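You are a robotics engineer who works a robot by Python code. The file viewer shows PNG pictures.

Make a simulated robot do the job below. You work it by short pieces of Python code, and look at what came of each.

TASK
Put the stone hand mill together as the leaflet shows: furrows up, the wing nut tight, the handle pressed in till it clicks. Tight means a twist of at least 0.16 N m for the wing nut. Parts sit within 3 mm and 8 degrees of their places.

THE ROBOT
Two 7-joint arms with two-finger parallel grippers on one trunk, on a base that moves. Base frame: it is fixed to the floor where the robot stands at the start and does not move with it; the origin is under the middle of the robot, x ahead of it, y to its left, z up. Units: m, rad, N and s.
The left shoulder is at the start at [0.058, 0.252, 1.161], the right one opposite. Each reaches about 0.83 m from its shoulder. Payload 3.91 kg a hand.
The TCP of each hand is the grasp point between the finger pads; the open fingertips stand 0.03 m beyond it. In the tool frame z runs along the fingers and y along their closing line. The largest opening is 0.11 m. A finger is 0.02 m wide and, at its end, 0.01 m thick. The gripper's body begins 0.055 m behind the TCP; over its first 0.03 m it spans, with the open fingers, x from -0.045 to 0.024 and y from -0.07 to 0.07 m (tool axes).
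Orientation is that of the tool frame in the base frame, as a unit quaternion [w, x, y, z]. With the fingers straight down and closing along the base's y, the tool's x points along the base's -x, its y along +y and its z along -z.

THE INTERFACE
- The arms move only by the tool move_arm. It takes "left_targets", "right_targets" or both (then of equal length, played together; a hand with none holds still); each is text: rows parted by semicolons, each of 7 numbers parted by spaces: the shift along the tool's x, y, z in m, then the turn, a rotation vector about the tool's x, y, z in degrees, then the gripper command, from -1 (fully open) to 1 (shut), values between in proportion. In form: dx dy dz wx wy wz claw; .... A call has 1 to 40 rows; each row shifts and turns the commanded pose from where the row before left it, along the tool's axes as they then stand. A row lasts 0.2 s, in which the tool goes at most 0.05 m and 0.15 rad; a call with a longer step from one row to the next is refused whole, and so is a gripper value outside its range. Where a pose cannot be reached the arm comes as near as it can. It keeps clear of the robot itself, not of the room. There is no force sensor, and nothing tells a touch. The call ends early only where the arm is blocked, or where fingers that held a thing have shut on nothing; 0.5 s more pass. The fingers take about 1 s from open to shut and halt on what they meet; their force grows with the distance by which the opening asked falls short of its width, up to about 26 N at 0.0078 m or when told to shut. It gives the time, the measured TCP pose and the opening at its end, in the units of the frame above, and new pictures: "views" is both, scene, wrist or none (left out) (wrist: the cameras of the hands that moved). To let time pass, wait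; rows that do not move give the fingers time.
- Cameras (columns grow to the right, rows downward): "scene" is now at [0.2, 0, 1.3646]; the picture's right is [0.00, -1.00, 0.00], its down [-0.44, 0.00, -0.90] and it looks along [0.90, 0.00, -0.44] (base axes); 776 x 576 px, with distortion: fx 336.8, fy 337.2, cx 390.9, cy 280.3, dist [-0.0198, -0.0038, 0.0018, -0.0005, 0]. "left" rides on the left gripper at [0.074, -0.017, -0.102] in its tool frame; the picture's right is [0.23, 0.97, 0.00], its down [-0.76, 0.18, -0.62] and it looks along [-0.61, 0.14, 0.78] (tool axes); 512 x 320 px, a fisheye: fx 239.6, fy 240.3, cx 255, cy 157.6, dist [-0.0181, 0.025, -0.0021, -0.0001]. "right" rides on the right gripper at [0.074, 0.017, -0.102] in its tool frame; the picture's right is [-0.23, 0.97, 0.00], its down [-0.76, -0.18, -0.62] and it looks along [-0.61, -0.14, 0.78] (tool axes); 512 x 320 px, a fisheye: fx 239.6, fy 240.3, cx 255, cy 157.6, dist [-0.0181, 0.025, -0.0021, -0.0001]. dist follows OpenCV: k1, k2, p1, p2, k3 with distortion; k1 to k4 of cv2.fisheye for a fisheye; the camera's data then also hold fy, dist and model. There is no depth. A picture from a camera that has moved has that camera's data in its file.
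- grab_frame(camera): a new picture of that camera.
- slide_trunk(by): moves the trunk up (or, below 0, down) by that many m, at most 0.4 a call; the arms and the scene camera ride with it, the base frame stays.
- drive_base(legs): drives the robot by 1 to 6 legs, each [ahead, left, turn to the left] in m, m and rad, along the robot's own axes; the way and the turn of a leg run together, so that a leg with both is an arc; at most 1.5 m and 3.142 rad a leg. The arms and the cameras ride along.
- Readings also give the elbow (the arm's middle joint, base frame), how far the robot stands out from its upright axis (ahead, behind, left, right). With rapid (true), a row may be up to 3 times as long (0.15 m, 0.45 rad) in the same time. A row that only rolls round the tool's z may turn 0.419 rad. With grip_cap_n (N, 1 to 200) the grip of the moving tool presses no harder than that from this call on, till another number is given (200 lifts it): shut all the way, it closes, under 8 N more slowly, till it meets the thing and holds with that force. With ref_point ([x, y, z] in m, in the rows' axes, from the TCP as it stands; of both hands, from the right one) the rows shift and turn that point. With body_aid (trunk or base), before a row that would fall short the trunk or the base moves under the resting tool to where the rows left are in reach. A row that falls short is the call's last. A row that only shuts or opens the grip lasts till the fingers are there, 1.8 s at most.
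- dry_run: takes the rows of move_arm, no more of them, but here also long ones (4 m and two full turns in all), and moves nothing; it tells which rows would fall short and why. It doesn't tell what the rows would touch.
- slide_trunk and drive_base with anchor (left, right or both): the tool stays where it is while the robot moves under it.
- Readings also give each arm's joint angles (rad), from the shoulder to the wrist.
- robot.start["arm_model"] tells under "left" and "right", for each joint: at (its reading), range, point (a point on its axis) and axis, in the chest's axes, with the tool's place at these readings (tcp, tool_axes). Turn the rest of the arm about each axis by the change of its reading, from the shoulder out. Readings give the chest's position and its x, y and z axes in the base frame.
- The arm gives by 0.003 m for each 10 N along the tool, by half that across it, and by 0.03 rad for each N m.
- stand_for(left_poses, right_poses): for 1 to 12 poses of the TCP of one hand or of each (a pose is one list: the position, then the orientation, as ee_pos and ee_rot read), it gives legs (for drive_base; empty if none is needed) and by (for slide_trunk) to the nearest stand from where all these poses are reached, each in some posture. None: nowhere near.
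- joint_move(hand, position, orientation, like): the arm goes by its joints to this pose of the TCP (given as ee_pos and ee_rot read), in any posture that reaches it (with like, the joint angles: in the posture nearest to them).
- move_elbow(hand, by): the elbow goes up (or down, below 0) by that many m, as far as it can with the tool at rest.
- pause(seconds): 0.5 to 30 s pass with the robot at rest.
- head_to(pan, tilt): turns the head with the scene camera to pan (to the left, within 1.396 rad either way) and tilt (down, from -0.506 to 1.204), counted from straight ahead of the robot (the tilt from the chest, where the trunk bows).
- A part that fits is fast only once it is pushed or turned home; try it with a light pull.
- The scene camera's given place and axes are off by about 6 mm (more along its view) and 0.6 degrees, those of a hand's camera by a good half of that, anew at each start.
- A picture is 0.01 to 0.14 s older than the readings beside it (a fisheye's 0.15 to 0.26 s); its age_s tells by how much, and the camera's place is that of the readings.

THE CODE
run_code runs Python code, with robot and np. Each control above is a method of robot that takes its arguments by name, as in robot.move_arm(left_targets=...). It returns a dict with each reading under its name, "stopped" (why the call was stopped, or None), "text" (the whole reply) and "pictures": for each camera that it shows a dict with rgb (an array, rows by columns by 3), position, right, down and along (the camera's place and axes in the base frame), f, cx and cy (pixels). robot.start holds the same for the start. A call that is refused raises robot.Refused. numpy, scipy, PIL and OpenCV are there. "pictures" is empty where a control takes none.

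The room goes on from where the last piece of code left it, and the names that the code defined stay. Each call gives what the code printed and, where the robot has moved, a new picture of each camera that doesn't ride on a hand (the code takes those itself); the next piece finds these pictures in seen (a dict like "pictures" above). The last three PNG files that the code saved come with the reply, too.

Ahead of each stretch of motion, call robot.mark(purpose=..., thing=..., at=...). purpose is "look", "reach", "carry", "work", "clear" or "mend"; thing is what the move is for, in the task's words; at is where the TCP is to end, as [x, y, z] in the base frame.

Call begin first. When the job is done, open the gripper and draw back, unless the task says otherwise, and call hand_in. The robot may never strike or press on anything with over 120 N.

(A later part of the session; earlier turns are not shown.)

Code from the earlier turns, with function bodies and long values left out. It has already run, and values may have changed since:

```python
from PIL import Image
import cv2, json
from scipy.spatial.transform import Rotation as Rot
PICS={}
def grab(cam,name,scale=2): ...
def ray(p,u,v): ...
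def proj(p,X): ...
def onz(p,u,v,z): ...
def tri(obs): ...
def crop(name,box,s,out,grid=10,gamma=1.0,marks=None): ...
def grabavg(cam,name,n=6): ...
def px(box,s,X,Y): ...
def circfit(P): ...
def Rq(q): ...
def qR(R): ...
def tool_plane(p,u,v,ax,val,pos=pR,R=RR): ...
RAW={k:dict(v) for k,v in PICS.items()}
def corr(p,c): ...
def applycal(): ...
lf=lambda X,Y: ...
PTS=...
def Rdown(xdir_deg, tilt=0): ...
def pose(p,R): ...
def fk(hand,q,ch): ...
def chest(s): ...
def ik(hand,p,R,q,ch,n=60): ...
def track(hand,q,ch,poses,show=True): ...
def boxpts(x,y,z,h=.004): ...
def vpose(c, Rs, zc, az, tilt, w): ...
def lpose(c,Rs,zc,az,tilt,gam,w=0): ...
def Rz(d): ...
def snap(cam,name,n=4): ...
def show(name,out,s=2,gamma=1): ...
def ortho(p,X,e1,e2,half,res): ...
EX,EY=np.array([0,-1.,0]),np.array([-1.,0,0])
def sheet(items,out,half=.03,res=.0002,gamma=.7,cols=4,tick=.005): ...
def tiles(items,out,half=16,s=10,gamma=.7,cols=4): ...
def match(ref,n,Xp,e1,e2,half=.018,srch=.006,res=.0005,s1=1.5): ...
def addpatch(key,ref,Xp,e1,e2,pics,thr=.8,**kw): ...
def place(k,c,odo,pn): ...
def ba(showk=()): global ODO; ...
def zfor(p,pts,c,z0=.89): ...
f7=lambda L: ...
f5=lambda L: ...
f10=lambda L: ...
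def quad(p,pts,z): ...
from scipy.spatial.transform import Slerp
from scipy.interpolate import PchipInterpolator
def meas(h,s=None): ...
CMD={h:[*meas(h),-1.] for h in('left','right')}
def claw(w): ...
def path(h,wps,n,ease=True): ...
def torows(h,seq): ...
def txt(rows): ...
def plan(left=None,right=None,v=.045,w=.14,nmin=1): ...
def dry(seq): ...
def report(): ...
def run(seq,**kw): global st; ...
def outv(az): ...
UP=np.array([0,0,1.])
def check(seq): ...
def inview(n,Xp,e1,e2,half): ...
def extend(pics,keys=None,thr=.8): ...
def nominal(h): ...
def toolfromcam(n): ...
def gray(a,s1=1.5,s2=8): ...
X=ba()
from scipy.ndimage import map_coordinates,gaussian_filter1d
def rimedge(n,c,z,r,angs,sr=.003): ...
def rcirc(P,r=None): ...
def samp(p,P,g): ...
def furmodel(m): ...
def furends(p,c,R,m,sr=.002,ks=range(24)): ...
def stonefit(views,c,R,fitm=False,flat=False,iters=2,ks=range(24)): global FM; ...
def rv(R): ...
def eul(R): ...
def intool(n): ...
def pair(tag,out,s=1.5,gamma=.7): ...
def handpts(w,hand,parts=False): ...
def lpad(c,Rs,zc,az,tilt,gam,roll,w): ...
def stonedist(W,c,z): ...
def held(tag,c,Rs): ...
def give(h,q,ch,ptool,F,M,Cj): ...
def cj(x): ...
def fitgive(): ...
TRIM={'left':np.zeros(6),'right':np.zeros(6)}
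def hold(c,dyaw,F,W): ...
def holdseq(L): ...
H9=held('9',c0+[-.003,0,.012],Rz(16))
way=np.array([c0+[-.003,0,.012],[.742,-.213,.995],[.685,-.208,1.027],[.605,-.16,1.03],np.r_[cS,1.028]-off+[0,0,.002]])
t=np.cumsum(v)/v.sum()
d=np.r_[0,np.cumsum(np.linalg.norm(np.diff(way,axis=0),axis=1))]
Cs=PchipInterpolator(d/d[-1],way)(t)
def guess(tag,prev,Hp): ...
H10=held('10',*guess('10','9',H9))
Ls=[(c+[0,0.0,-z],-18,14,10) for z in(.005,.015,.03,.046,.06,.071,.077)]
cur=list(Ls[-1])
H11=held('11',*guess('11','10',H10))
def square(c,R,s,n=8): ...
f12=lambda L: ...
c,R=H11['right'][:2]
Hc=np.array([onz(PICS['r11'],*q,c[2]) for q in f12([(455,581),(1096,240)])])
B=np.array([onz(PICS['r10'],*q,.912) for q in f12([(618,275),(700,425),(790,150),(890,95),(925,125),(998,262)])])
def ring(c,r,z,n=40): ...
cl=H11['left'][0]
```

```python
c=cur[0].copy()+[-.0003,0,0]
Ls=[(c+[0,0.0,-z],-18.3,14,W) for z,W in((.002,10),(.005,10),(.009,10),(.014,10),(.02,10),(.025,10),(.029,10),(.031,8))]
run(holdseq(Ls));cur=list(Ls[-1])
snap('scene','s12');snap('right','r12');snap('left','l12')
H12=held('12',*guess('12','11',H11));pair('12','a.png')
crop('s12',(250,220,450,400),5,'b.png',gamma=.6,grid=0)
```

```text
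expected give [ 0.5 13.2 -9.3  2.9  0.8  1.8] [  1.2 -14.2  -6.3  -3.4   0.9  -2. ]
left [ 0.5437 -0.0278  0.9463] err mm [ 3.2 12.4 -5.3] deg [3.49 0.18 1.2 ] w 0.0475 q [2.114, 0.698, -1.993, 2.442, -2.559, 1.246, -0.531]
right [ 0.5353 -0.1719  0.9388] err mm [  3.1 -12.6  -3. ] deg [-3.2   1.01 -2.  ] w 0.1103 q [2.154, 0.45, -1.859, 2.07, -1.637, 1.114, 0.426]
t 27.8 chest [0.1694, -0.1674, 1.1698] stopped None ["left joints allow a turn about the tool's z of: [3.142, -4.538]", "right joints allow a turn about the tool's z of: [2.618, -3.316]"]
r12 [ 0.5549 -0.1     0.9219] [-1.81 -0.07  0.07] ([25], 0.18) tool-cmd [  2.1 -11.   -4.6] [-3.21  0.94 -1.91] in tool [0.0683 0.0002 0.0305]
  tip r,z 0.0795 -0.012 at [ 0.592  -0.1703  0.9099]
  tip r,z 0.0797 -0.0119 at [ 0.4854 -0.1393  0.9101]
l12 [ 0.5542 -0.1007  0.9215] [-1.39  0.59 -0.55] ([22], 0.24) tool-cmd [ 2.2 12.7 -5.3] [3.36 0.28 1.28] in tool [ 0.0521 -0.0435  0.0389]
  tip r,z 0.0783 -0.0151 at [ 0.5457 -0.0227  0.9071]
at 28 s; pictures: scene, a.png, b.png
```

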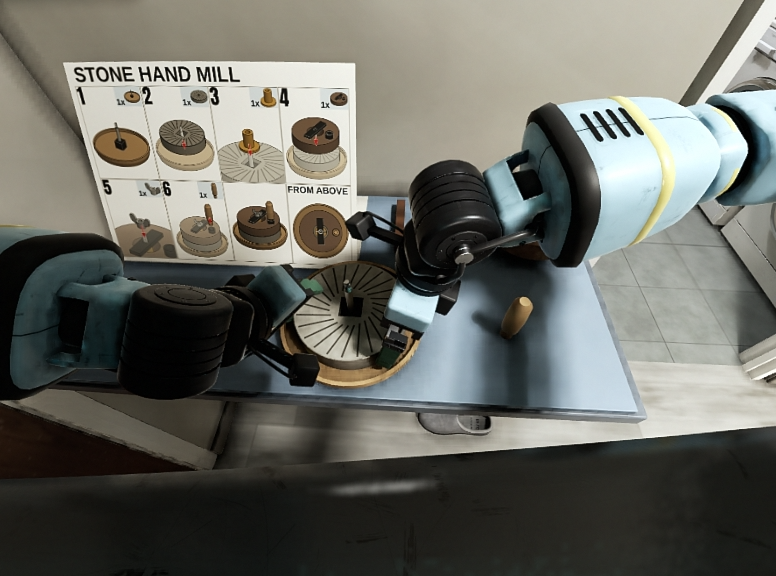

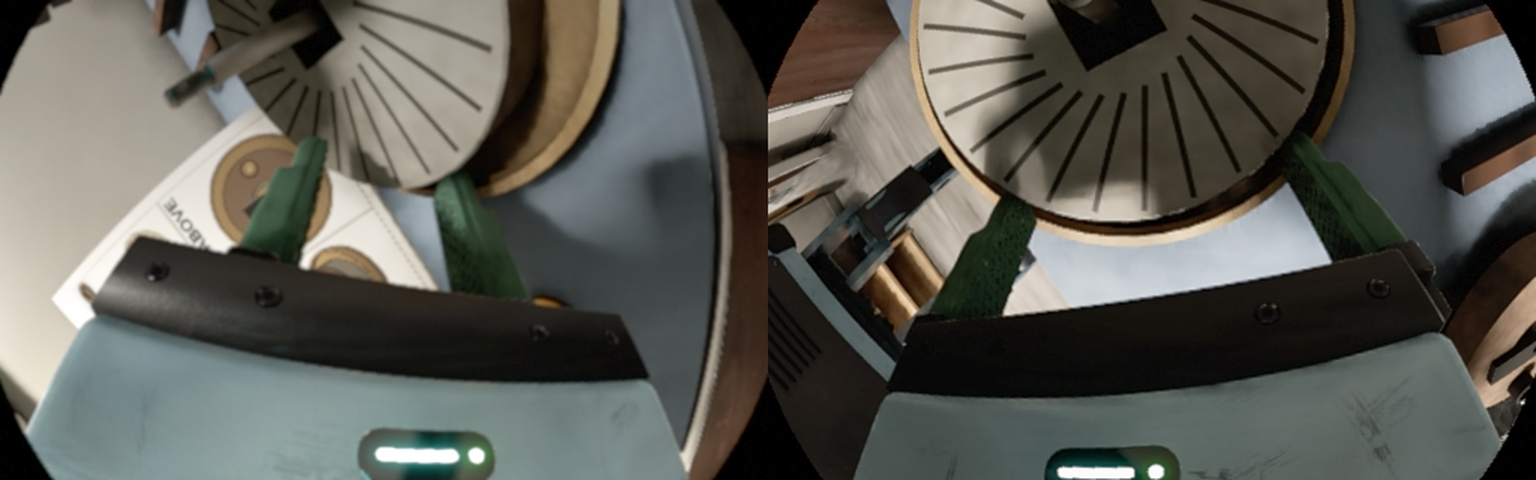

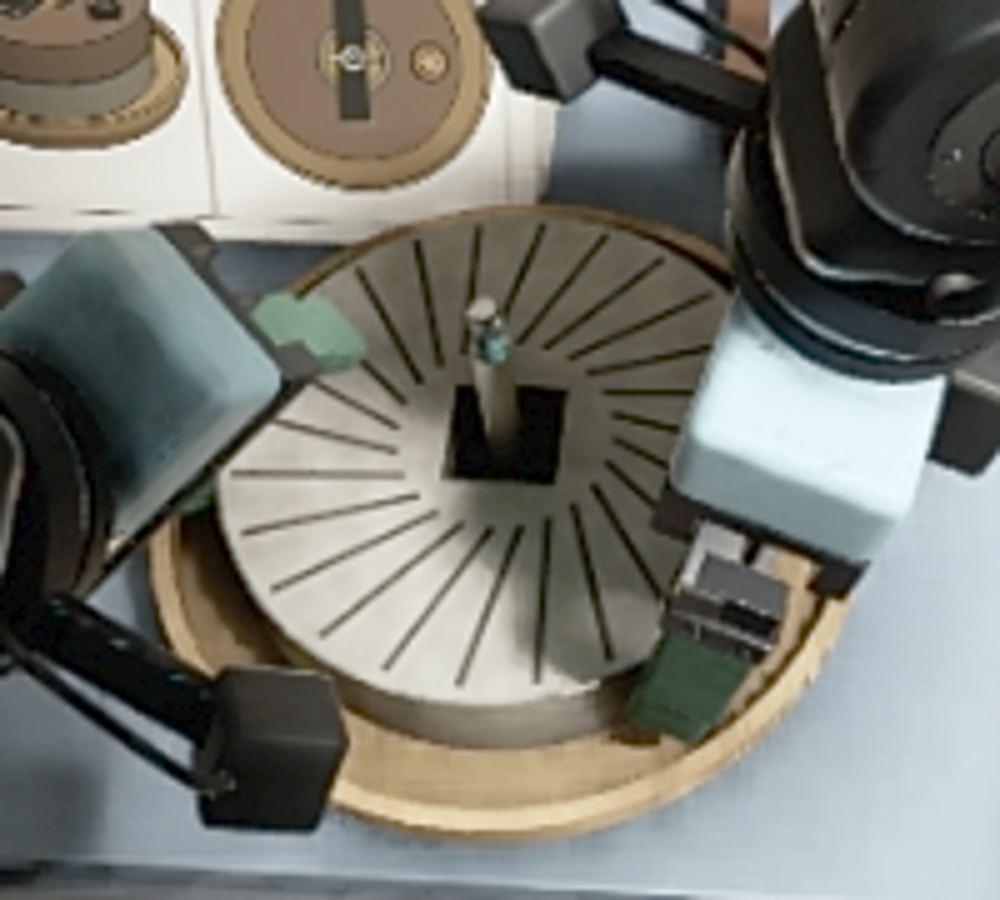

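```python
c=cur[0].copy()
seq=holdseq([(c-.001*UP,-18.3,14,3),(c-.002*UP,-18.3,12,0),(c-.002*UP,-18.3,6,0),(c-.002*UP,-18.3,0,0)])
for h,az in(('left',6),('right',164)):
    p,R,g=seq[h][-1];seq[h]+=[(p+.007*outv(az)+.002*UP,R,g),(p+.013*outv(az)+.016*UP,R,g),(p+.02*outv(az)+.04*UP,R,g)]
robot.mark(purpose='clear',thing='bed stone (furrowed stone)',at=[float(v) for v in seq['right'][-1][0]])
run(seq)
snap('right','r13');snap('left','l13');snap('scene','s13')
H13=held('13',np.array([.5548,-.1005,.9215]),Rz(-1.6))
cBu=X['bush'].copy();RLb=Rdown(-135);RRb=Rdown(177.5);cBar=X['barhole'].copy()
seq=plan(left=[([.553,.06,.985],Slerp([0,1],Rot.from_matrix([CMD['left'][1],RLb]))(.6).as_matrix(),claw(.05)),([cBu[0],cBu[1],.955],RLb,claw(.05))],
         right=[([.57,-.235,1.04],Slerp([0,1],Rot.from_matrix([CMD['right'][1],RRb]))(.3).as_matrix(),claw(.08)),([.69,-.36,1.03],Slerp([0,1],Rot.from_matrix([CMD['right'][1],RRb]))(.8).as_matrix(),claw(.04)),([cBar[0],cBar[1],.99],RRb,claw(.029))])
check(seq);dry(seq)
```

```text
expected give [ 0.  0. -2.  0.  0.  0.] [0.  0.  1.7 0.  0.3 0. ]
left [ 0.5396 -0.0093  0.9827] err mm [ 0.7 -2.2  0.4] deg [ 0.06  0.07 -0.09] w 0.0424 q [2.204, 0.789, -1.955, 2.487, -2.428, 1.216, -0.593]
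right [ 0.5273 -0.1942  0.973 ] err mm [-0.6 -1.5  1.1] deg [-0.13  0.14  0.09] w 0.1102 q [2.21, 0.529, -1.815, 2.138, -1.567, 1.168, 0.403]
t 29.6 chest [0.1663, -0.1678, 1.1707] stopped None ["left joints allow a turn about the tool's z of: [2.967, -4.712]", "right joints allow a turn about the tool's z of: [2.618, -3.316]"]
r13 [ 0.5541 -0.1024  0.9242] [-1.6  -1.01  0.74] ([20], 0.11) tool-cmd [ 0.1 -1.   1. ] [-0.    0.18  0.09] in tool [ 0.0828 -0.0006  0.0674]
  tip r,z 0.0971 0.0203 at [ 0.5858 -0.1939  0.9457]
  tip r,z 0.0967 0.0193 at [ 0.4793 -0.1629  0.9455]
l13 [ 0.5554 -0.1016  0.924 ] [-1.75  0.03  0.15] ([17], 0.15) tool-cmd [ 1.6 -2.8  0.3] [ 0.    0.1  -0.03] in tool [ 0.0756 -0.0386  0.0695]
  tip r,z 0.095 0.0206 at [ 0.5442 -0.0073  0.9447]
0 ('l', 121, 58, 0.579, 0.939) ('r', 129, 91, 0.599, 0.946) 83
1 ('l', 120, 62, 0.58, 0.94) ('r', 131, 92, 0.602, 0.958) 90
2 ('l', 118, 67, 0.582, 0.94) ('r', 136, 95, 0.606, 0.976) 103
3 ('l', 115, 76, 0.584, 0.941) ('r', 142, 104, 0.614, 0.995) 119
4 ('l', 113, 84, 0.586, 0.942) ('r', 146, 115, 0.629, 1.005) 137
5 ('l', 111, 92, 0.587, 0.943) ('r', 149, 128, 0.645, 1.006) 154
6 ('l', 109, 101, 0.589, 0.944) ('r', 154, 145, 0.662, 1.006) 173
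7 ('l', 107, 110, 0.591, 0.945) ('r', 164, 164, 0.68, 1.005) 198
8 ('l', 105, 119, 0.596, 0.946) ('r', 176, 187, 0.697, 1.004) 224
9 ('l', 104, 126, 0.601, 0.946) ('r', 188, 207, 0.714, 1.003) 252
10 ('l', 101, 133, 0.607, 0.944) ('r', 198, 224, 0.73, 1.001) 283
11 ('l', 97, 135, 0.611, 0.94) ('r', 208, 244, 0.749, 0.998) 317
12 ('l', 93, 137, 0.616, 0.934) ('r', 218, 261, 0.768, 0.988) 351
13 ('l', 90, 139, 0.619, 0.93) ('r', 227, 274, 0.782, 0.975) 378
14 ('l', 88, 141, 0.621, 0.927) ('r', 234, 284, 0.792, 0.965) 397
15 ('l', 87, 142, 0.622, 0.925) ('r', 237, 289, 0.797, 0.96) 407
every row is in reach
at 30 s; pictures: scene
```

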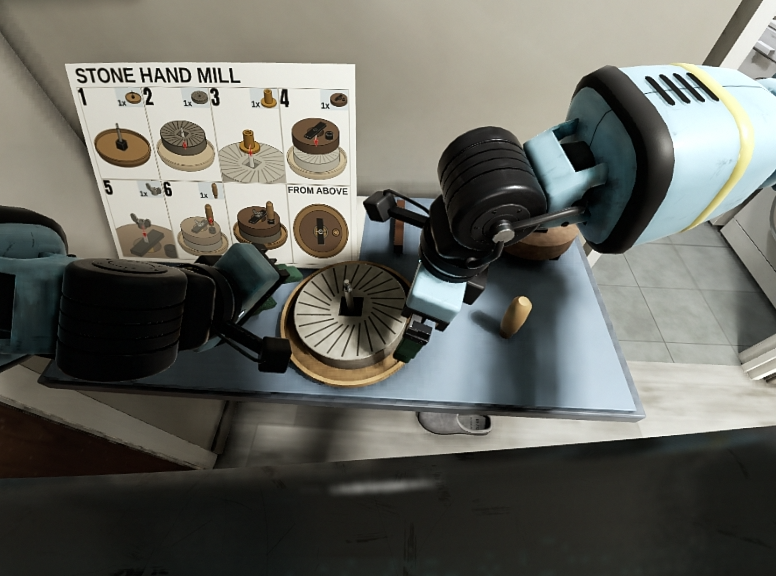

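```python
robot.mark(purpose='reach',thing='brass bush',at=[float(cBu[0]),float(cBu[1]),.914])
run(seq)
snap('right','r14');snap('left','l14');snap('scene','s14')
for n in('s11','s12','s13','s14'):
    o=stonefit([PICS[n]],np.array([.5548,-.1005,.9225 if n!='s11' else .952]),Rz(-1.6),iters=3);print(n,o[0],eul(o[1]),o[2:],proj(PICS[n],o[0]))
show('l14','a.png',gamma=.7);show('r14','b.png',gamma=.6)
crop('s14',(265,250,440,395),7,'c.png',gamma=.7)
```

```text
left [0.5597 0.1191 0.9537] err mm [ 1.3 -0.4 -1.3] deg [-0.06 -0.15 -0.18] w 0.0484 q [2.32, 0.895, -2.026, 2.002, -1.471, 1.307, -1.396]
right [ 0.7491 -0.4007  0.9899] err mm [-1.2  0.8 -0.1] deg [-0.22  0.23 -0.02] w 0.0295 q [2.133, 0.677, -1.742, 1.316, -1.447, 1.52, -2.384]
t 33.2 chest [0.1672, -0.1668, 1.169] stopped None ["left joints allow a turn about the tool's z of: [1.571, -4.363]", "right joints allow a turn about the tool's z of: [5.411, -0.524]"]
s11 [ 0.5561 -0.102   0.9516] [-1.45  0.32 -0.39] ([42], 0.18) [[348.8958 293.9554]]
s12 [ 0.5547 -0.1017  0.9231] [-1.61  0.18  0.03] ([40], 0.19) [[350.6206 306.0339]]
s13 [ 0.5554 -0.1018  0.9224] [-1.78 -0.55  0.13] ([47], 0.16) [[350.7303 305.8261]]
s14 [ 0.5556 -0.1018  0.9213] [-1.66  0.11 -0.06] ([47], 0.17) [[350.7178 305.9644]]
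at 33 s; pictures: scene, a.png, b.png, c.png
```

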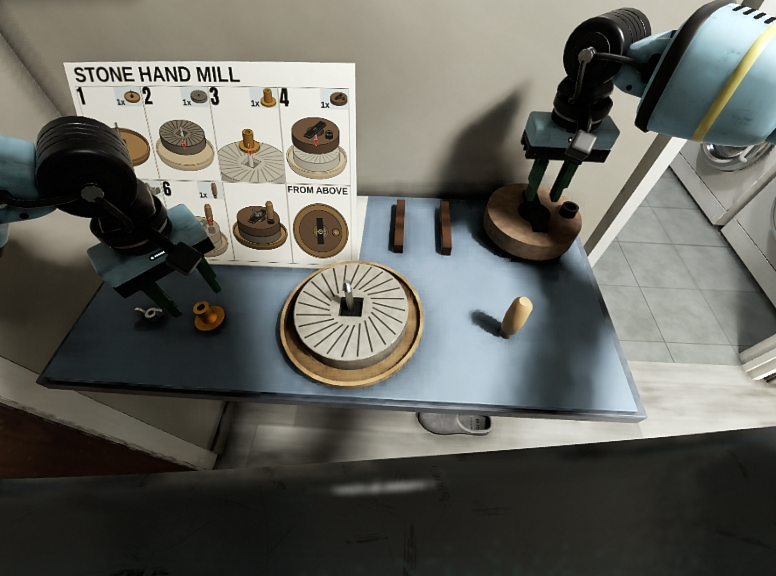

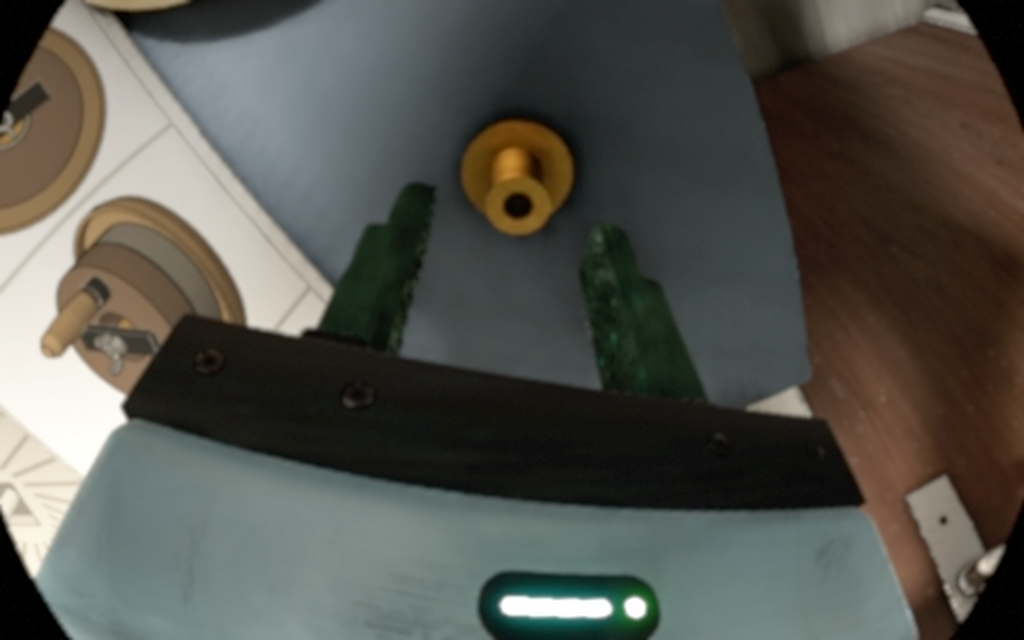

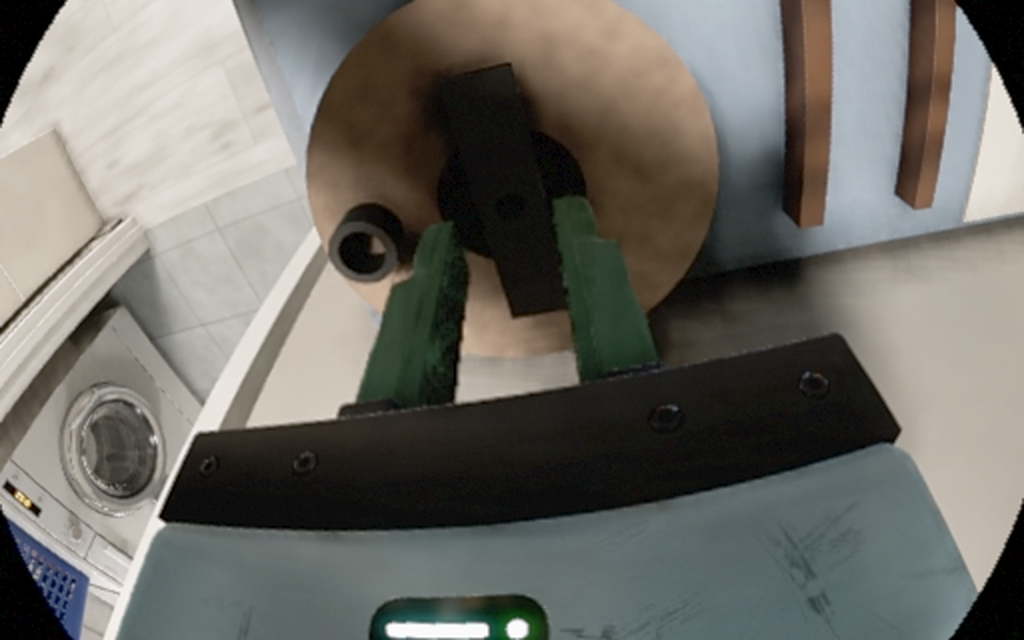

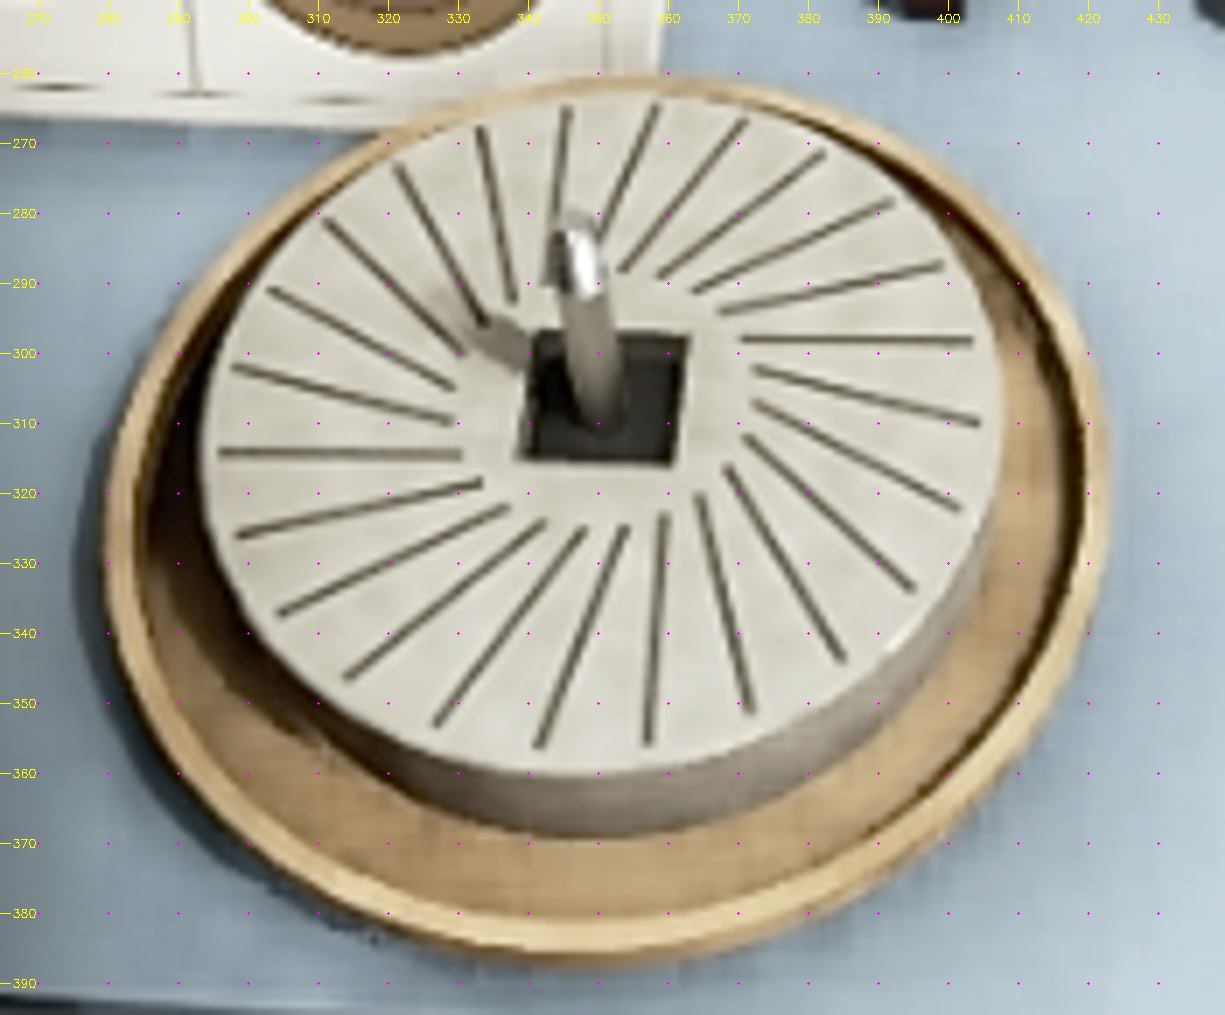

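```python
def circedge(p,c,z,r,angs=np.arange(0,360,5),sr=.002,R=np.eye(3),fixr=False,iters=3,chan=None,sig=3):
    g=(p['rgb'].astype(float)/255)**1.0
    if chan is not None:g=(g@np.array(chan))[...,None]
    c=np.array(c[:2],float)
    for _ in range(iters):
        out=[];wt=[]
        for a in np.radians(angs):
            rr=np.linspace(r-sr,r+sr,61);P=np.c_[rr*np.cos(a),rr*np.sin(a),rr*0]@R.T+np.r_[c,z];uv=proj(p,P)
            if uv.min()<1:continue
            d=sum(gaussian_filter1d(map_coordinates(g[...,k],uv.T[::-1],order=3,prefilter=False),sig,order=1,mode='nearest')**2 for k in range(g.shape[2]));i=d[4:-4].argmax()+4
            if 4<i<56:out.append(P[i])
        x,e=rcirc(np.array(out),r if fixr else None);c=x[:2]
        if not fixr:r=x[2]
    return np.r_[c,r],round(e*1000,2),len(out)
g3=tiles([('l10',X['bush']),('l14',X['bush']),('r14',X['barhole']),('l12',X['spin']),('l13',X['spin']),('l10',X['nut']),('l11',X['spin']),('r10',X['spin'])],'a.png',gamma=.5,half=20,s=8)
for z in(.904,.907):
    print(z,[(n,*circedge(PICS[n],X['bush'],z,.005,sr=.003)) for n in('l14','l10','s14')])
    print('  outer',circedge(PICS['l14'],X['bush'],z,.011,angs=np.arange(-30,120,4)))
for z in(.873,.876,.879):print(z,circedge(PICS['l14'],X['bush'],z,.022,angs=np.arange(110,340,4),sr=.003))
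```

```text
0.904 [('l14', array([0.5578, 0.1202, 0.0051]), np.float64(0.0), 72), ('l10', array([0.5586, 0.1229, 0.0045]), np.float64(0.06), 72), ('s14', array([0.5599, 0.1214, 0.0055]), np.float64(0.12), 72)]
  outer (array([0.5577, 0.12  , 0.0115]), np.float64(0.06), 38)
0.907 [('l14', array([0.5571, 0.1189, 0.005 ]), np.float64(0.01), 72), ('l10', array([0.5568, 0.12  , 0.0044]), np.float64(0.05), 72), ('s14', array([0.558 , 0.1194, 0.0054]), np.float64(0.11), 72)]
  outer (array([0.557 , 0.1188, 0.0112]), np.float64(0.07), 38)
0.873 (array([0.558 , 0.1205, 0.0226]), np.float64(0.09), 58)
0.876 (array([0.5574, 0.1195, 0.0222]), np.float64(0.1), 58)
0.879 (array([0.5568, 0.1184, 0.0218]), np.float64(0.1), 58)
at 33 s; pictures: a.png
```

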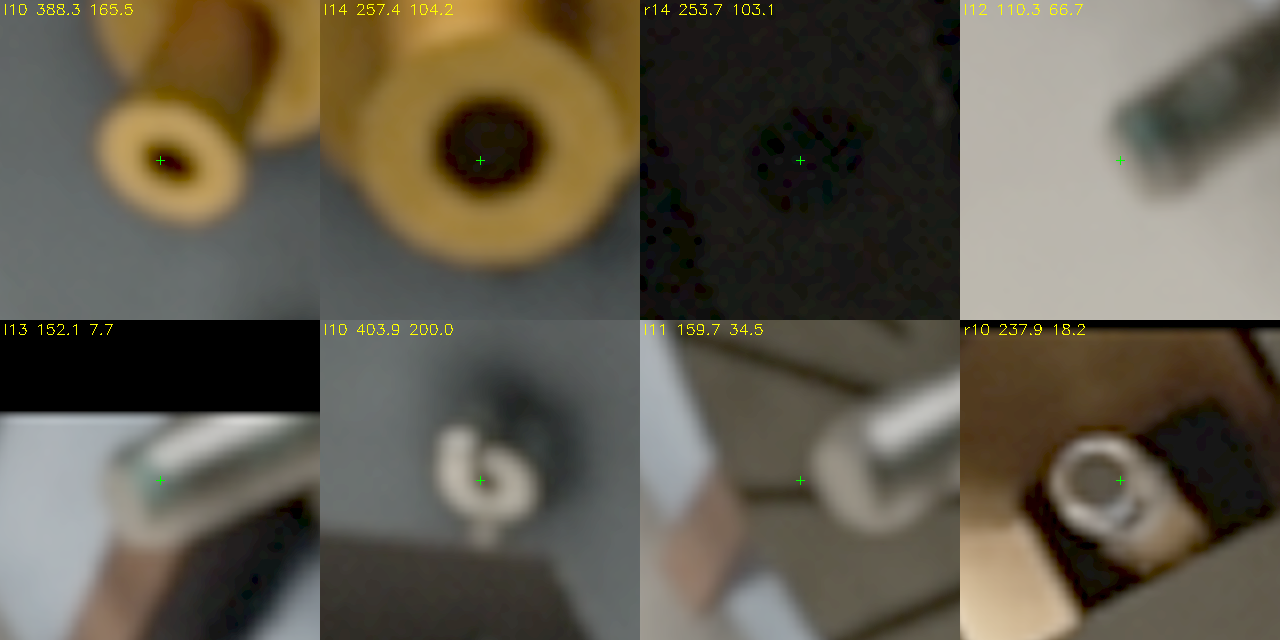

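```python
p,R=toolfromcam('l14');d=np.array([.5571,.1189])-p[:2];print(p,d)
tg=CMD['left'][0]+[d[0],d[1],0];tg[2]=.916
seq=plan(left=[(tg,RLb,claw(.042))],v=.02);seq['left']+=[(tg,RLb,1)]
run(seq,grip_cap_n=200)
snap('left','l15');snap('scene','s15')
p,R=toolfromcam('l15');print(p)
for z in(.904,.907,.91):print(z,circedge(PICS['l15'],p,z,.005,sr=.003),circedge(PICS['l14'],p,z,.005,sr=.003))
print(circedge(PICS['l15'],p,.878,.022,angs=np.arange(165,290,3),sr=.003))
show('l15','a.png',gamma=.7)
```

```text
[0.5595 0.1175 0.9532] [-0.0024  0.0014]
left [0.5558 0.1196 0.914 ] err mm [-0.2 -1.3 -2. ] deg [-0.06 -0.15 -0.18] w 0.0209 q [2.239, 0.89, -2.051, 2.0, -1.552, 1.243, -1.374]
right [ 0.7492 -0.4008  0.9897] err mm [-1.1  0.7 -0.3] deg [-0.11  0.12 -0.25] w 0.0295 q [2.133, 0.677, -1.742, 1.316, -1.447, 1.518, -2.382]
t 34.7 chest [0.1671, -0.1668, 1.169] stopped None ["left joints allow a turn about the tool's z of: [1.571, -4.363]"]
[0.5574 0.1181 0.914 ]
0.904 (array([0.5591, 0.1209, 0.0053]), np.float64(0.01), 72) (array([0.5578, 0.1202, 0.0051]), np.float64(0.01), 72)
0.907 (array([0.558 , 0.1193, 0.0052]), np.float64(0.02), 72) (array([0.5571, 0.1189, 0.005 ]), np.float64(0.01), 72)
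0.91 (array([0.5569, 0.1176, 0.005 ]), np.float64(0.02), 72) (array([0.5564, 0.1177, 0.0049]), np.float64(0.01), 72)
(array([0.5576, 0.1189, 0.0216]), np.float64(0.08), 42)
at 35 s; pictures: scene, a.png
```

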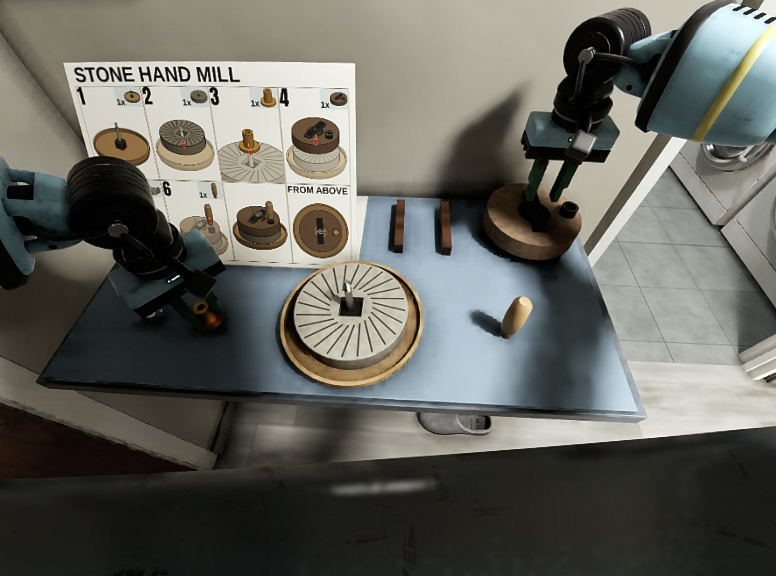

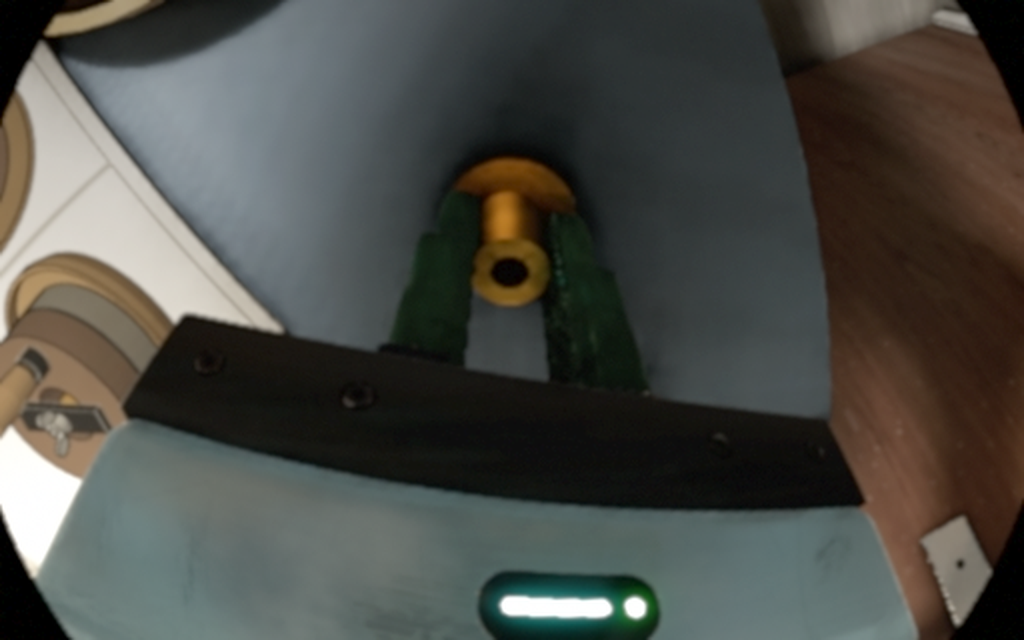

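```python
p,R=toolfromcam('l15');BU_top=R.T@(np.array([.558,.1193,.907])-p);BU_bot=R.T@(np.array([.5576,.1189,.8735])-p);print(BU_top,BU_bot)
cS=np.array([.5552,-.1014])
robot.mark(purpose='carry',thing='brass bush',at=[.555,-.102,.962])
tg=np.r_[cS-[.0004,.001]+[-.0006,.002],1.028]
seq=plan(left=[([.556,.10,.98],RLb,1),([.555,.02,1.034],RLb,1),([tg[0],-.075,1.036],RLb,1),(tg,RLb,1)],v=.04)
run(seq)
snap('left','l16');snap('scene','s16')
def stonein(n):
    o=stonefit([PICS[n]],np.r_[cS,.9225],Rz(-1.7),iters=4,flat=True);print(n,'stone',o[0],eul(o[1]),o[2:]);return o[0]
p,R=toolfromcam('l16');sc=stonein('l16');stonein('s16');print('bush top',p+R@BU_top,'bot',p+R@BU_bot,circedge(PICS['l16'],p,(p+R@BU_top)[2],.005))
show('l16','a.png',gamma=.7);crop('s16',(300,210,400,320),9,'c.png',gamma=.6)
```

```text
[-0.0012  0.0004  0.007 ] [-0.0006  0.0005  0.0405]
left [ 0.5539 -0.1031  1.0261] err mm [-0.3 -2.7 -1.9] deg [-0.06 -0.15 -0.18] w 0.0209 q [2.389, 0.312, -1.843, 1.841, -1.246, 1.342, -1.004]
right [ 0.7492 -0.4007  0.9898] err mm [-1.1  0.8 -0.2] deg [-0.11  0.12 -0.25] w 0.0295 q [2.135, 0.677, -1.742, 1.318, -1.447, 1.52, -2.382]
t 37.3 chest [0.167, -0.1683, 1.1685] stopped None ["left joints allow a turn about the tool's z of: [1.92, -4.538]"]
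l16 stone [ 0.5548 -0.1025  0.9214] [-1.63  0.   -0.  ] ([30], 0.09)
s16 stone [ 0.5553 -0.1016  0.9216] [-1.66 -0.    0.  ] ([42], 0.19)
bush top [ 0.5547 -0.1005  1.0192] bot [ 0.5543 -0.1009  0.9857] (array([ 0.5548, -0.1006,  0.0052]), np.float64(0.07), 72)
at 37 s; pictures: scene, a.png, c.png
```

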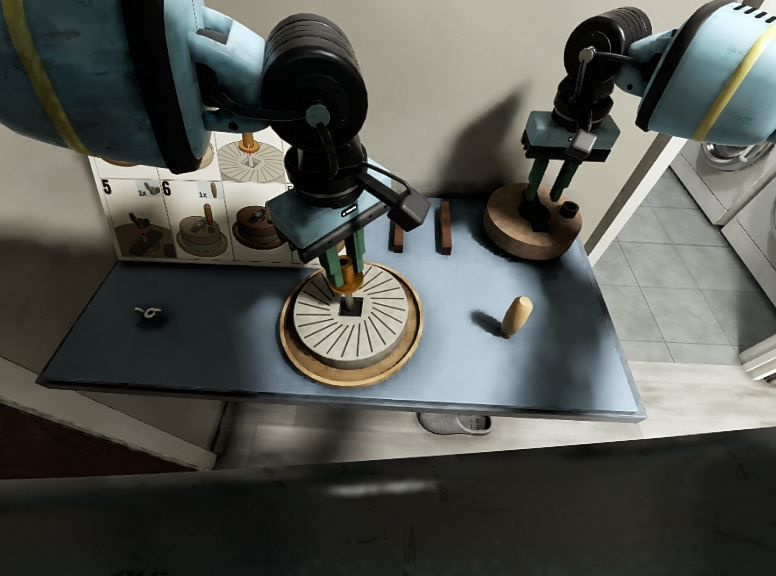

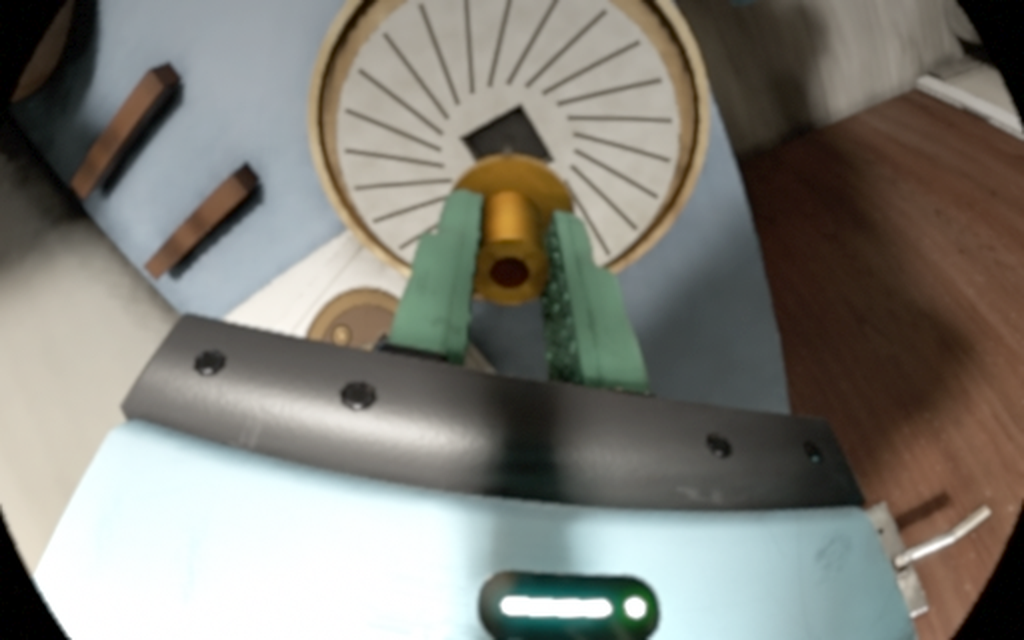

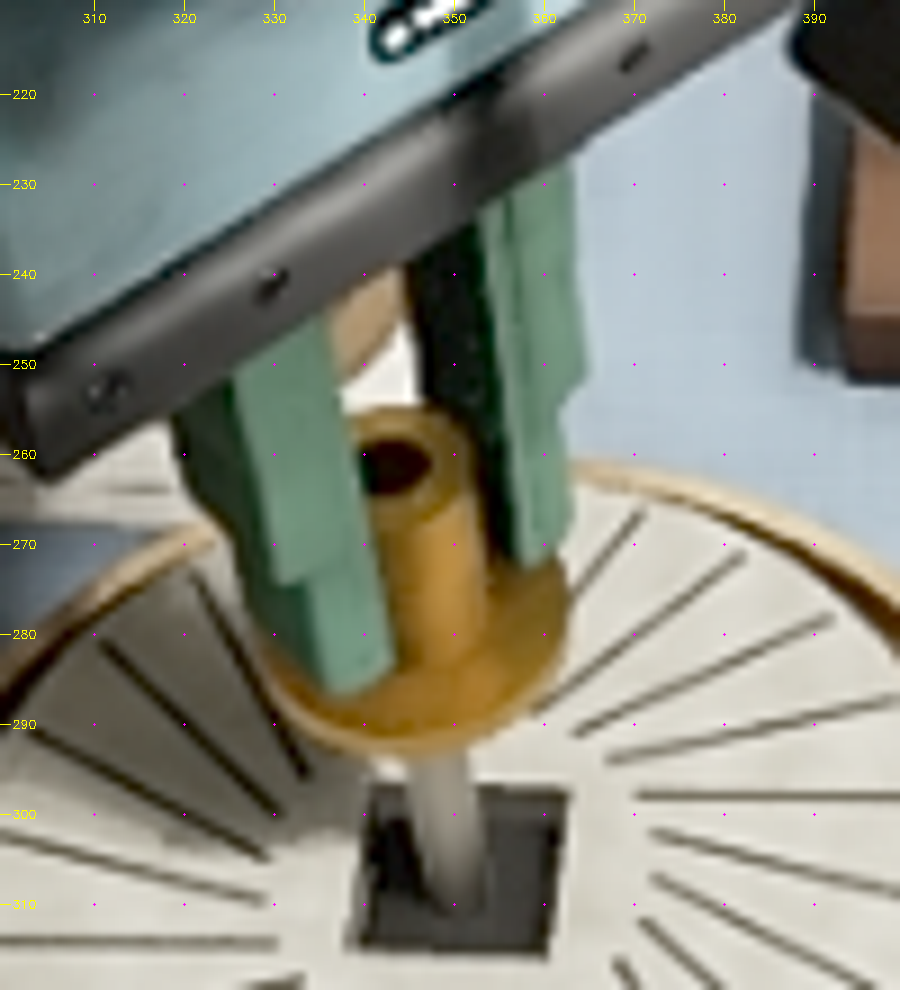

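```python
S16=PICS['s16']
print('bush top by scene',onz(S16,*px((300,210),9,384,467),1.019),circedge(S16,cS,.990,.022,angs=np.arange(150,300,4),sr=.003))
print('tri',tri([('s16',*px((300,210),9,384,467)),('l16',*proj(PICS['l16'],[.5548,-.1006,1.0192])[0])]))
print('spindle top by scene',onz(PICS['s2'],*[o[1:] for o in PTS['spin'] if o[0]=='s2'][0],.9785))
def siloff(p,c,z,r=.0049,sr=.009):
    # lateral offset of a vertical rod seen from p, at height z
    v=np.array(c[:2])-p['position'][:2];v/=np.linalg.norm(v);t=np.array([-v[1],v[0],0]);o=np.linspace(-sr,sr,181)
    P=np.r_[c[:2],0]+o[None,:,None]*t+np.array(z)[:,None,None]*UP;g=samp(p,P,p['rgb'].astype(float).mean(2))[0].mean(0);d=np.abs(gaussian_filter1d(g,5,order=1,mode='nearest'))
    a=o[15:65][d[15:65].argmax()];b=o[116:166][d[116:166].argmax()];return t[:2].round(2),round((a+b)/2*1000,2),round((b-a)*1000,1)
sc14=stonein('s14');print('spindle vs stone s14',siloff(PICS['s14'],sc14,np.linspace(.946,.955,6)),siloff(PICS['s14'],sc14,np.linspace(.922,.935,6)))
print('l13',siloff(PICS['l13'],H13['left'][0],np.linspace(.972,.976,4)),'l12',siloff(PICS['l12'],H12['left'][0],np.linspace(.935,.945,6)))
print('spindle vs bush s16',siloff(S16,onz(S16,*px((300,210),9,384,467),1.019),np.linspace(.946,.95,6)))
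crop('l16',(220,45,290,110),14,'a.png',gamma=.6,marks=[ring(sc,.005,.9125),square(sc,Rz(-1.5),.0315)])
```

```text
bush top by scene [ 0.5552 -0.101   1.019 ] (array([ 0.5541, -0.1021,  0.0215]), np.float64(0.48), 37)
tri (array([ 0.5545, -0.1011,  1.02  ]), [array([-0.1, -0.1]), array([ 0. , -0.2])])
spindle top by scene [ 0.5568 -0.1013  0.9785]
s14 stone [ 0.5554 -0.1019  0.9217] [-1.67 -0.   -0.  ] ([47], 0.15)
spindle vs stone s14 (array([-0.23,  0.97]), np.float64(0.65), np.float64(9.7)) (array([-0.23,  0.97]), np.float64(0.55), np.float64(10.1))
l13 (array([0.4 , 0.92]), np.float64(1.05), np.float64(7.3)) l12 (array([0.28, 0.96]), np.float64(1.25), np.float64(7.7))
spindle vs bush s16 (array([-0.24,  0.97]), np.float64(1.4), np.float64(12.2))
at 37 s; pictures: a.png
```

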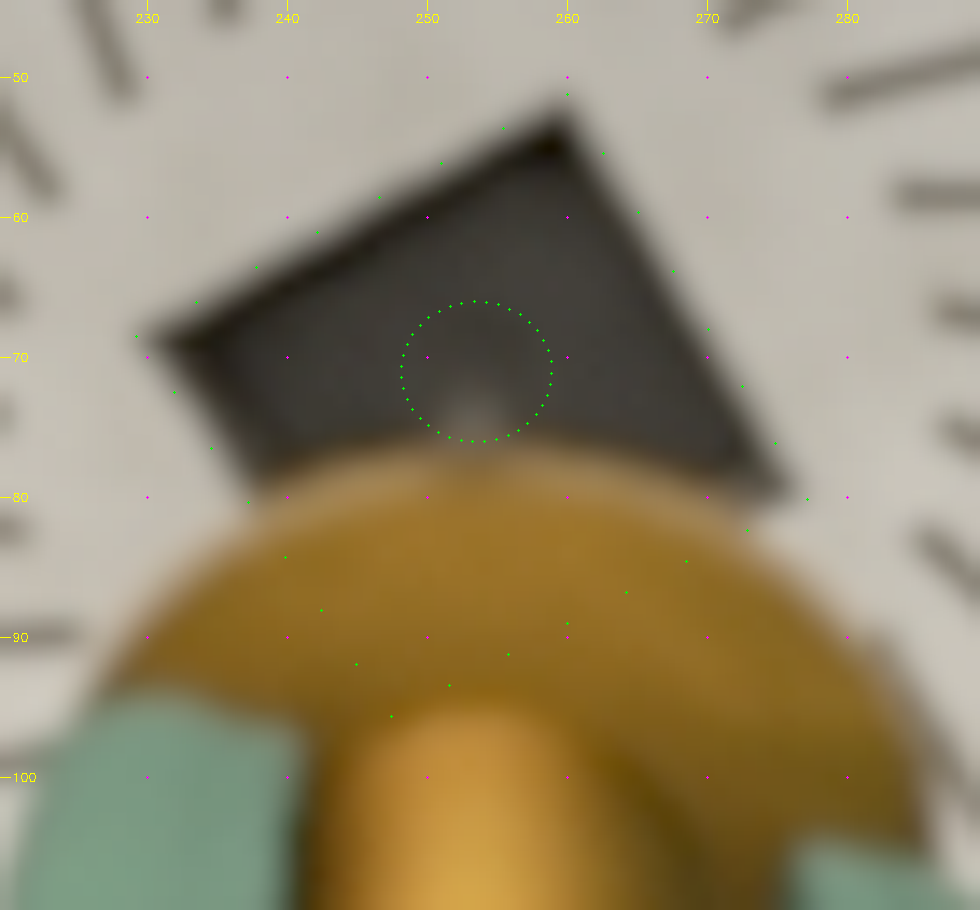

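```python
def line(h,pts,R=None,g=None): return {h:[(np.array(p,float),CMD[h][1] if R is None else R,CMD[h][2] if g is None else g) for p in pts]}
def errz(h): return (meas(h)[0]-CMD[h][0])[2]
b=CMD['left'][0]+[.0015,-.0005,0]
run(line('left',[b-UP*z for z in(.001,.005,.010,.016,.023,.031)]))
snap('left','l17');p,R=toolfromcam('l17');o=circedge(PICS['l17'],p,(p+R@BU_top)[2],.011,angs=np.arange(10,80,3),fixr=True);print(p+R@BU_top,o)
dI=np.abs(PICS['l17']['rgb'][120:155,235:275].astype(float)-PICS['l16']['rgb'][120:155,235:275]).mean();print(dI)
o=circedge(PICS['l17'],p,(p+R@BU_top)[2],.005);print(o)
if errz('left')<.001 and np.linalg.norm(o[0][:2]-(p+R@BU_top)[:2])<.0012:
    run(line('left',[b-UP*z for z in(.038,.048,.056,.061,.0645)]))
snap('left','l18');snap('scene','s18');p,R=toolfromcam('l18');print(p+R@BU_bot);stonein('l18')
show('l18','a.png',gamma=.7);crop('s18',(300,230,400,340),9,'c.png',gamma=.6)
```

```text
left [ 0.5537 -0.1017  0.9948] err mm [-2.  -0.8 -2.2] deg [ 0.02  0.26 -0.23] w 0.0209 q [2.339, 0.309, -1.876, 1.854, -1.304, 1.3, -0.988]
right [ 0.7493 -0.4029  0.9894] err mm [-1.  -1.4 -0.6] deg [-0.11  0.12 -0.25] w 0.0295 q [2.135, 0.677, -1.742, 1.318, -1.447, 1.52, -2.382]
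t 39.0 chest [0.1674, -0.1685, 1.1681] stopped None ["left joints allow a turn about the tool's z of: [1.92, -4.363]"]
[ 0.5545 -0.1002  0.9879] (array([ 0.5549, -0.0994,  0.011 ]), np.float64(0.08), 24)
7.189523809523809
(array([ 0.5551, -0.0994,  0.0052]), np.float64(0.07), 72)
left [ 0.5537 -0.102   0.9628] err mm [-2.  -1.1 -0.7] deg [ 0.06  0.15 -0.23] w 0.0209 q [2.293, 0.293, -1.927, 1.855, -1.361, 1.243, -0.967]
right [ 0.7479 -0.4023  0.9904] err mm [-2.4 -0.8  0.4] deg [-0.11  0.12 -0.25] w 0.0295 q [2.133, 0.677, -1.742, 1.316, -1.447, 1.518, -2.382]
t 40.2 chest [0.1682, -0.1685, 1.1684] stopped None ["left joints allow a turn about the tool's z of: [1.92, -4.363]"]
[ 0.5545 -0.1014  0.921 ]
l18 stone [ 0.5552 -0.1005  0.9154] [-1.69  0.   -0.  ] ([33], 0.11)
at 40 s; pictures: scene, a.png, c.png
```

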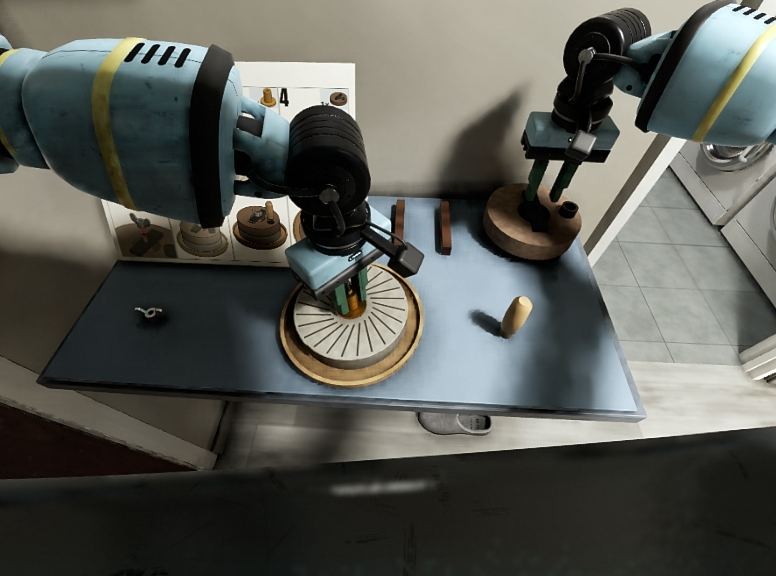

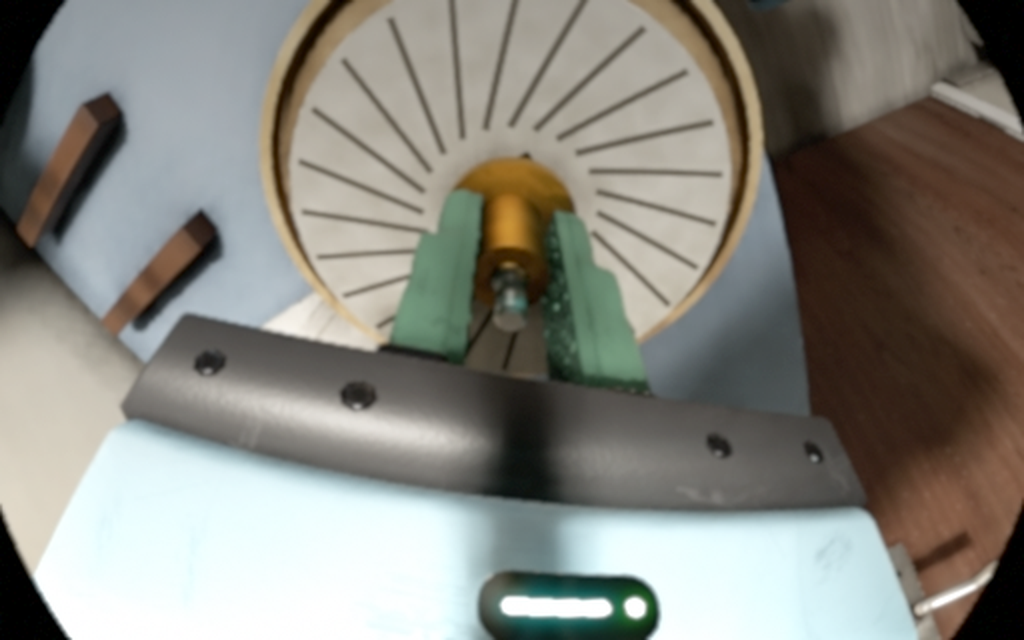

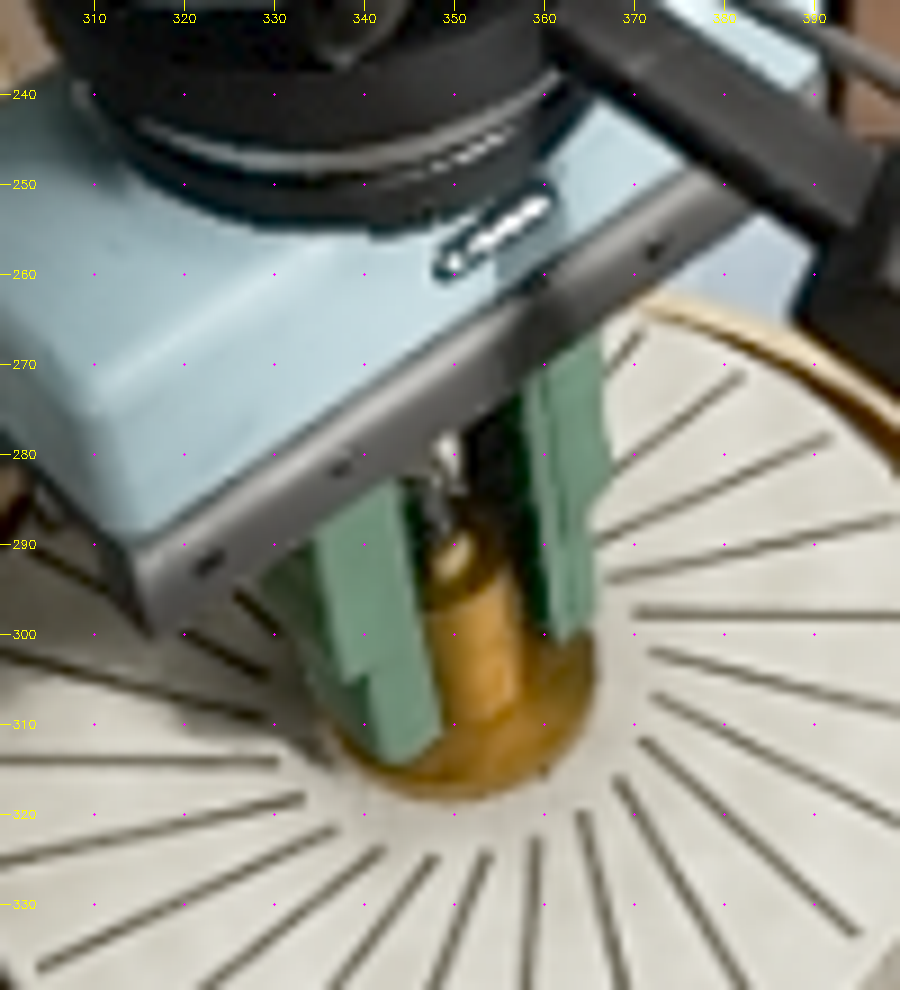

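```python
snap('right','r18',n=24);print(RAW['l18']['age_s'],RAW['r18']['age_s'])
p,R=toolfromcam('r18');print(p,CMD['right'][0])
P=PICS['r18']
for z in(.925,.928,.931):print(z,'rim',circedge(P,[.75,-.4015],z,.08,angs=np.r_[40:150:3,225:258:3,290:305:3,-15:15:3],sr=.004),'eye',circedge(P,[.75,-.4015],z,.0275,angs=np.r_[95:148:3,215:280:3],sr=.003))
a=ortho(P,np.array([.75,-.4015,.934]),EX,EY,.075,.00015).astype(float);a=cv2.GaussianBlur(a,(0,0),2);a=(np.clip(a/60,0,1)**.7*255).astype(np.uint8).copy()
for k in range(-7,8):cv2.circle(a,(500+int(k*66.67),500),2,(0,255,0),-1);cv2.circle(a,(500,500+int(k*66.67)),2,(0,255,0),-1)
Image.fromarray(a).save('a.png')
sheet([(n,X['nut']+[0,0,.004]) for n in('s0','s14','s18','l1','l10','r1')],'b.png',half=.035,res=.00016,cols=3,gamma=.5)
```

```text
0.242 0.213
[ 0.7492 -0.4009  0.9887] [ 0.7503 -0.4015  0.99  ]
0.925 rim (array([ 0.7517, -0.4006,  0.0804]), np.float64(0.13), 56) eye (array([ 0.7516, -0.4006,  0.0282]), np.float64(0.09), 40)
0.928 rim (array([ 0.7504, -0.4002,  0.0789]), np.float64(0.13), 56) eye (array([ 0.7503, -0.4003,  0.0277]), np.float64(0.1), 40)
0.931 rim (array([ 0.7491, -0.3998,  0.0774]), np.float64(0.13), 56) eye (array([ 0.749 , -0.3999,  0.0272]), np.float64(0.1), 40)
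at 40 s; pictures: a.png, b.png
```

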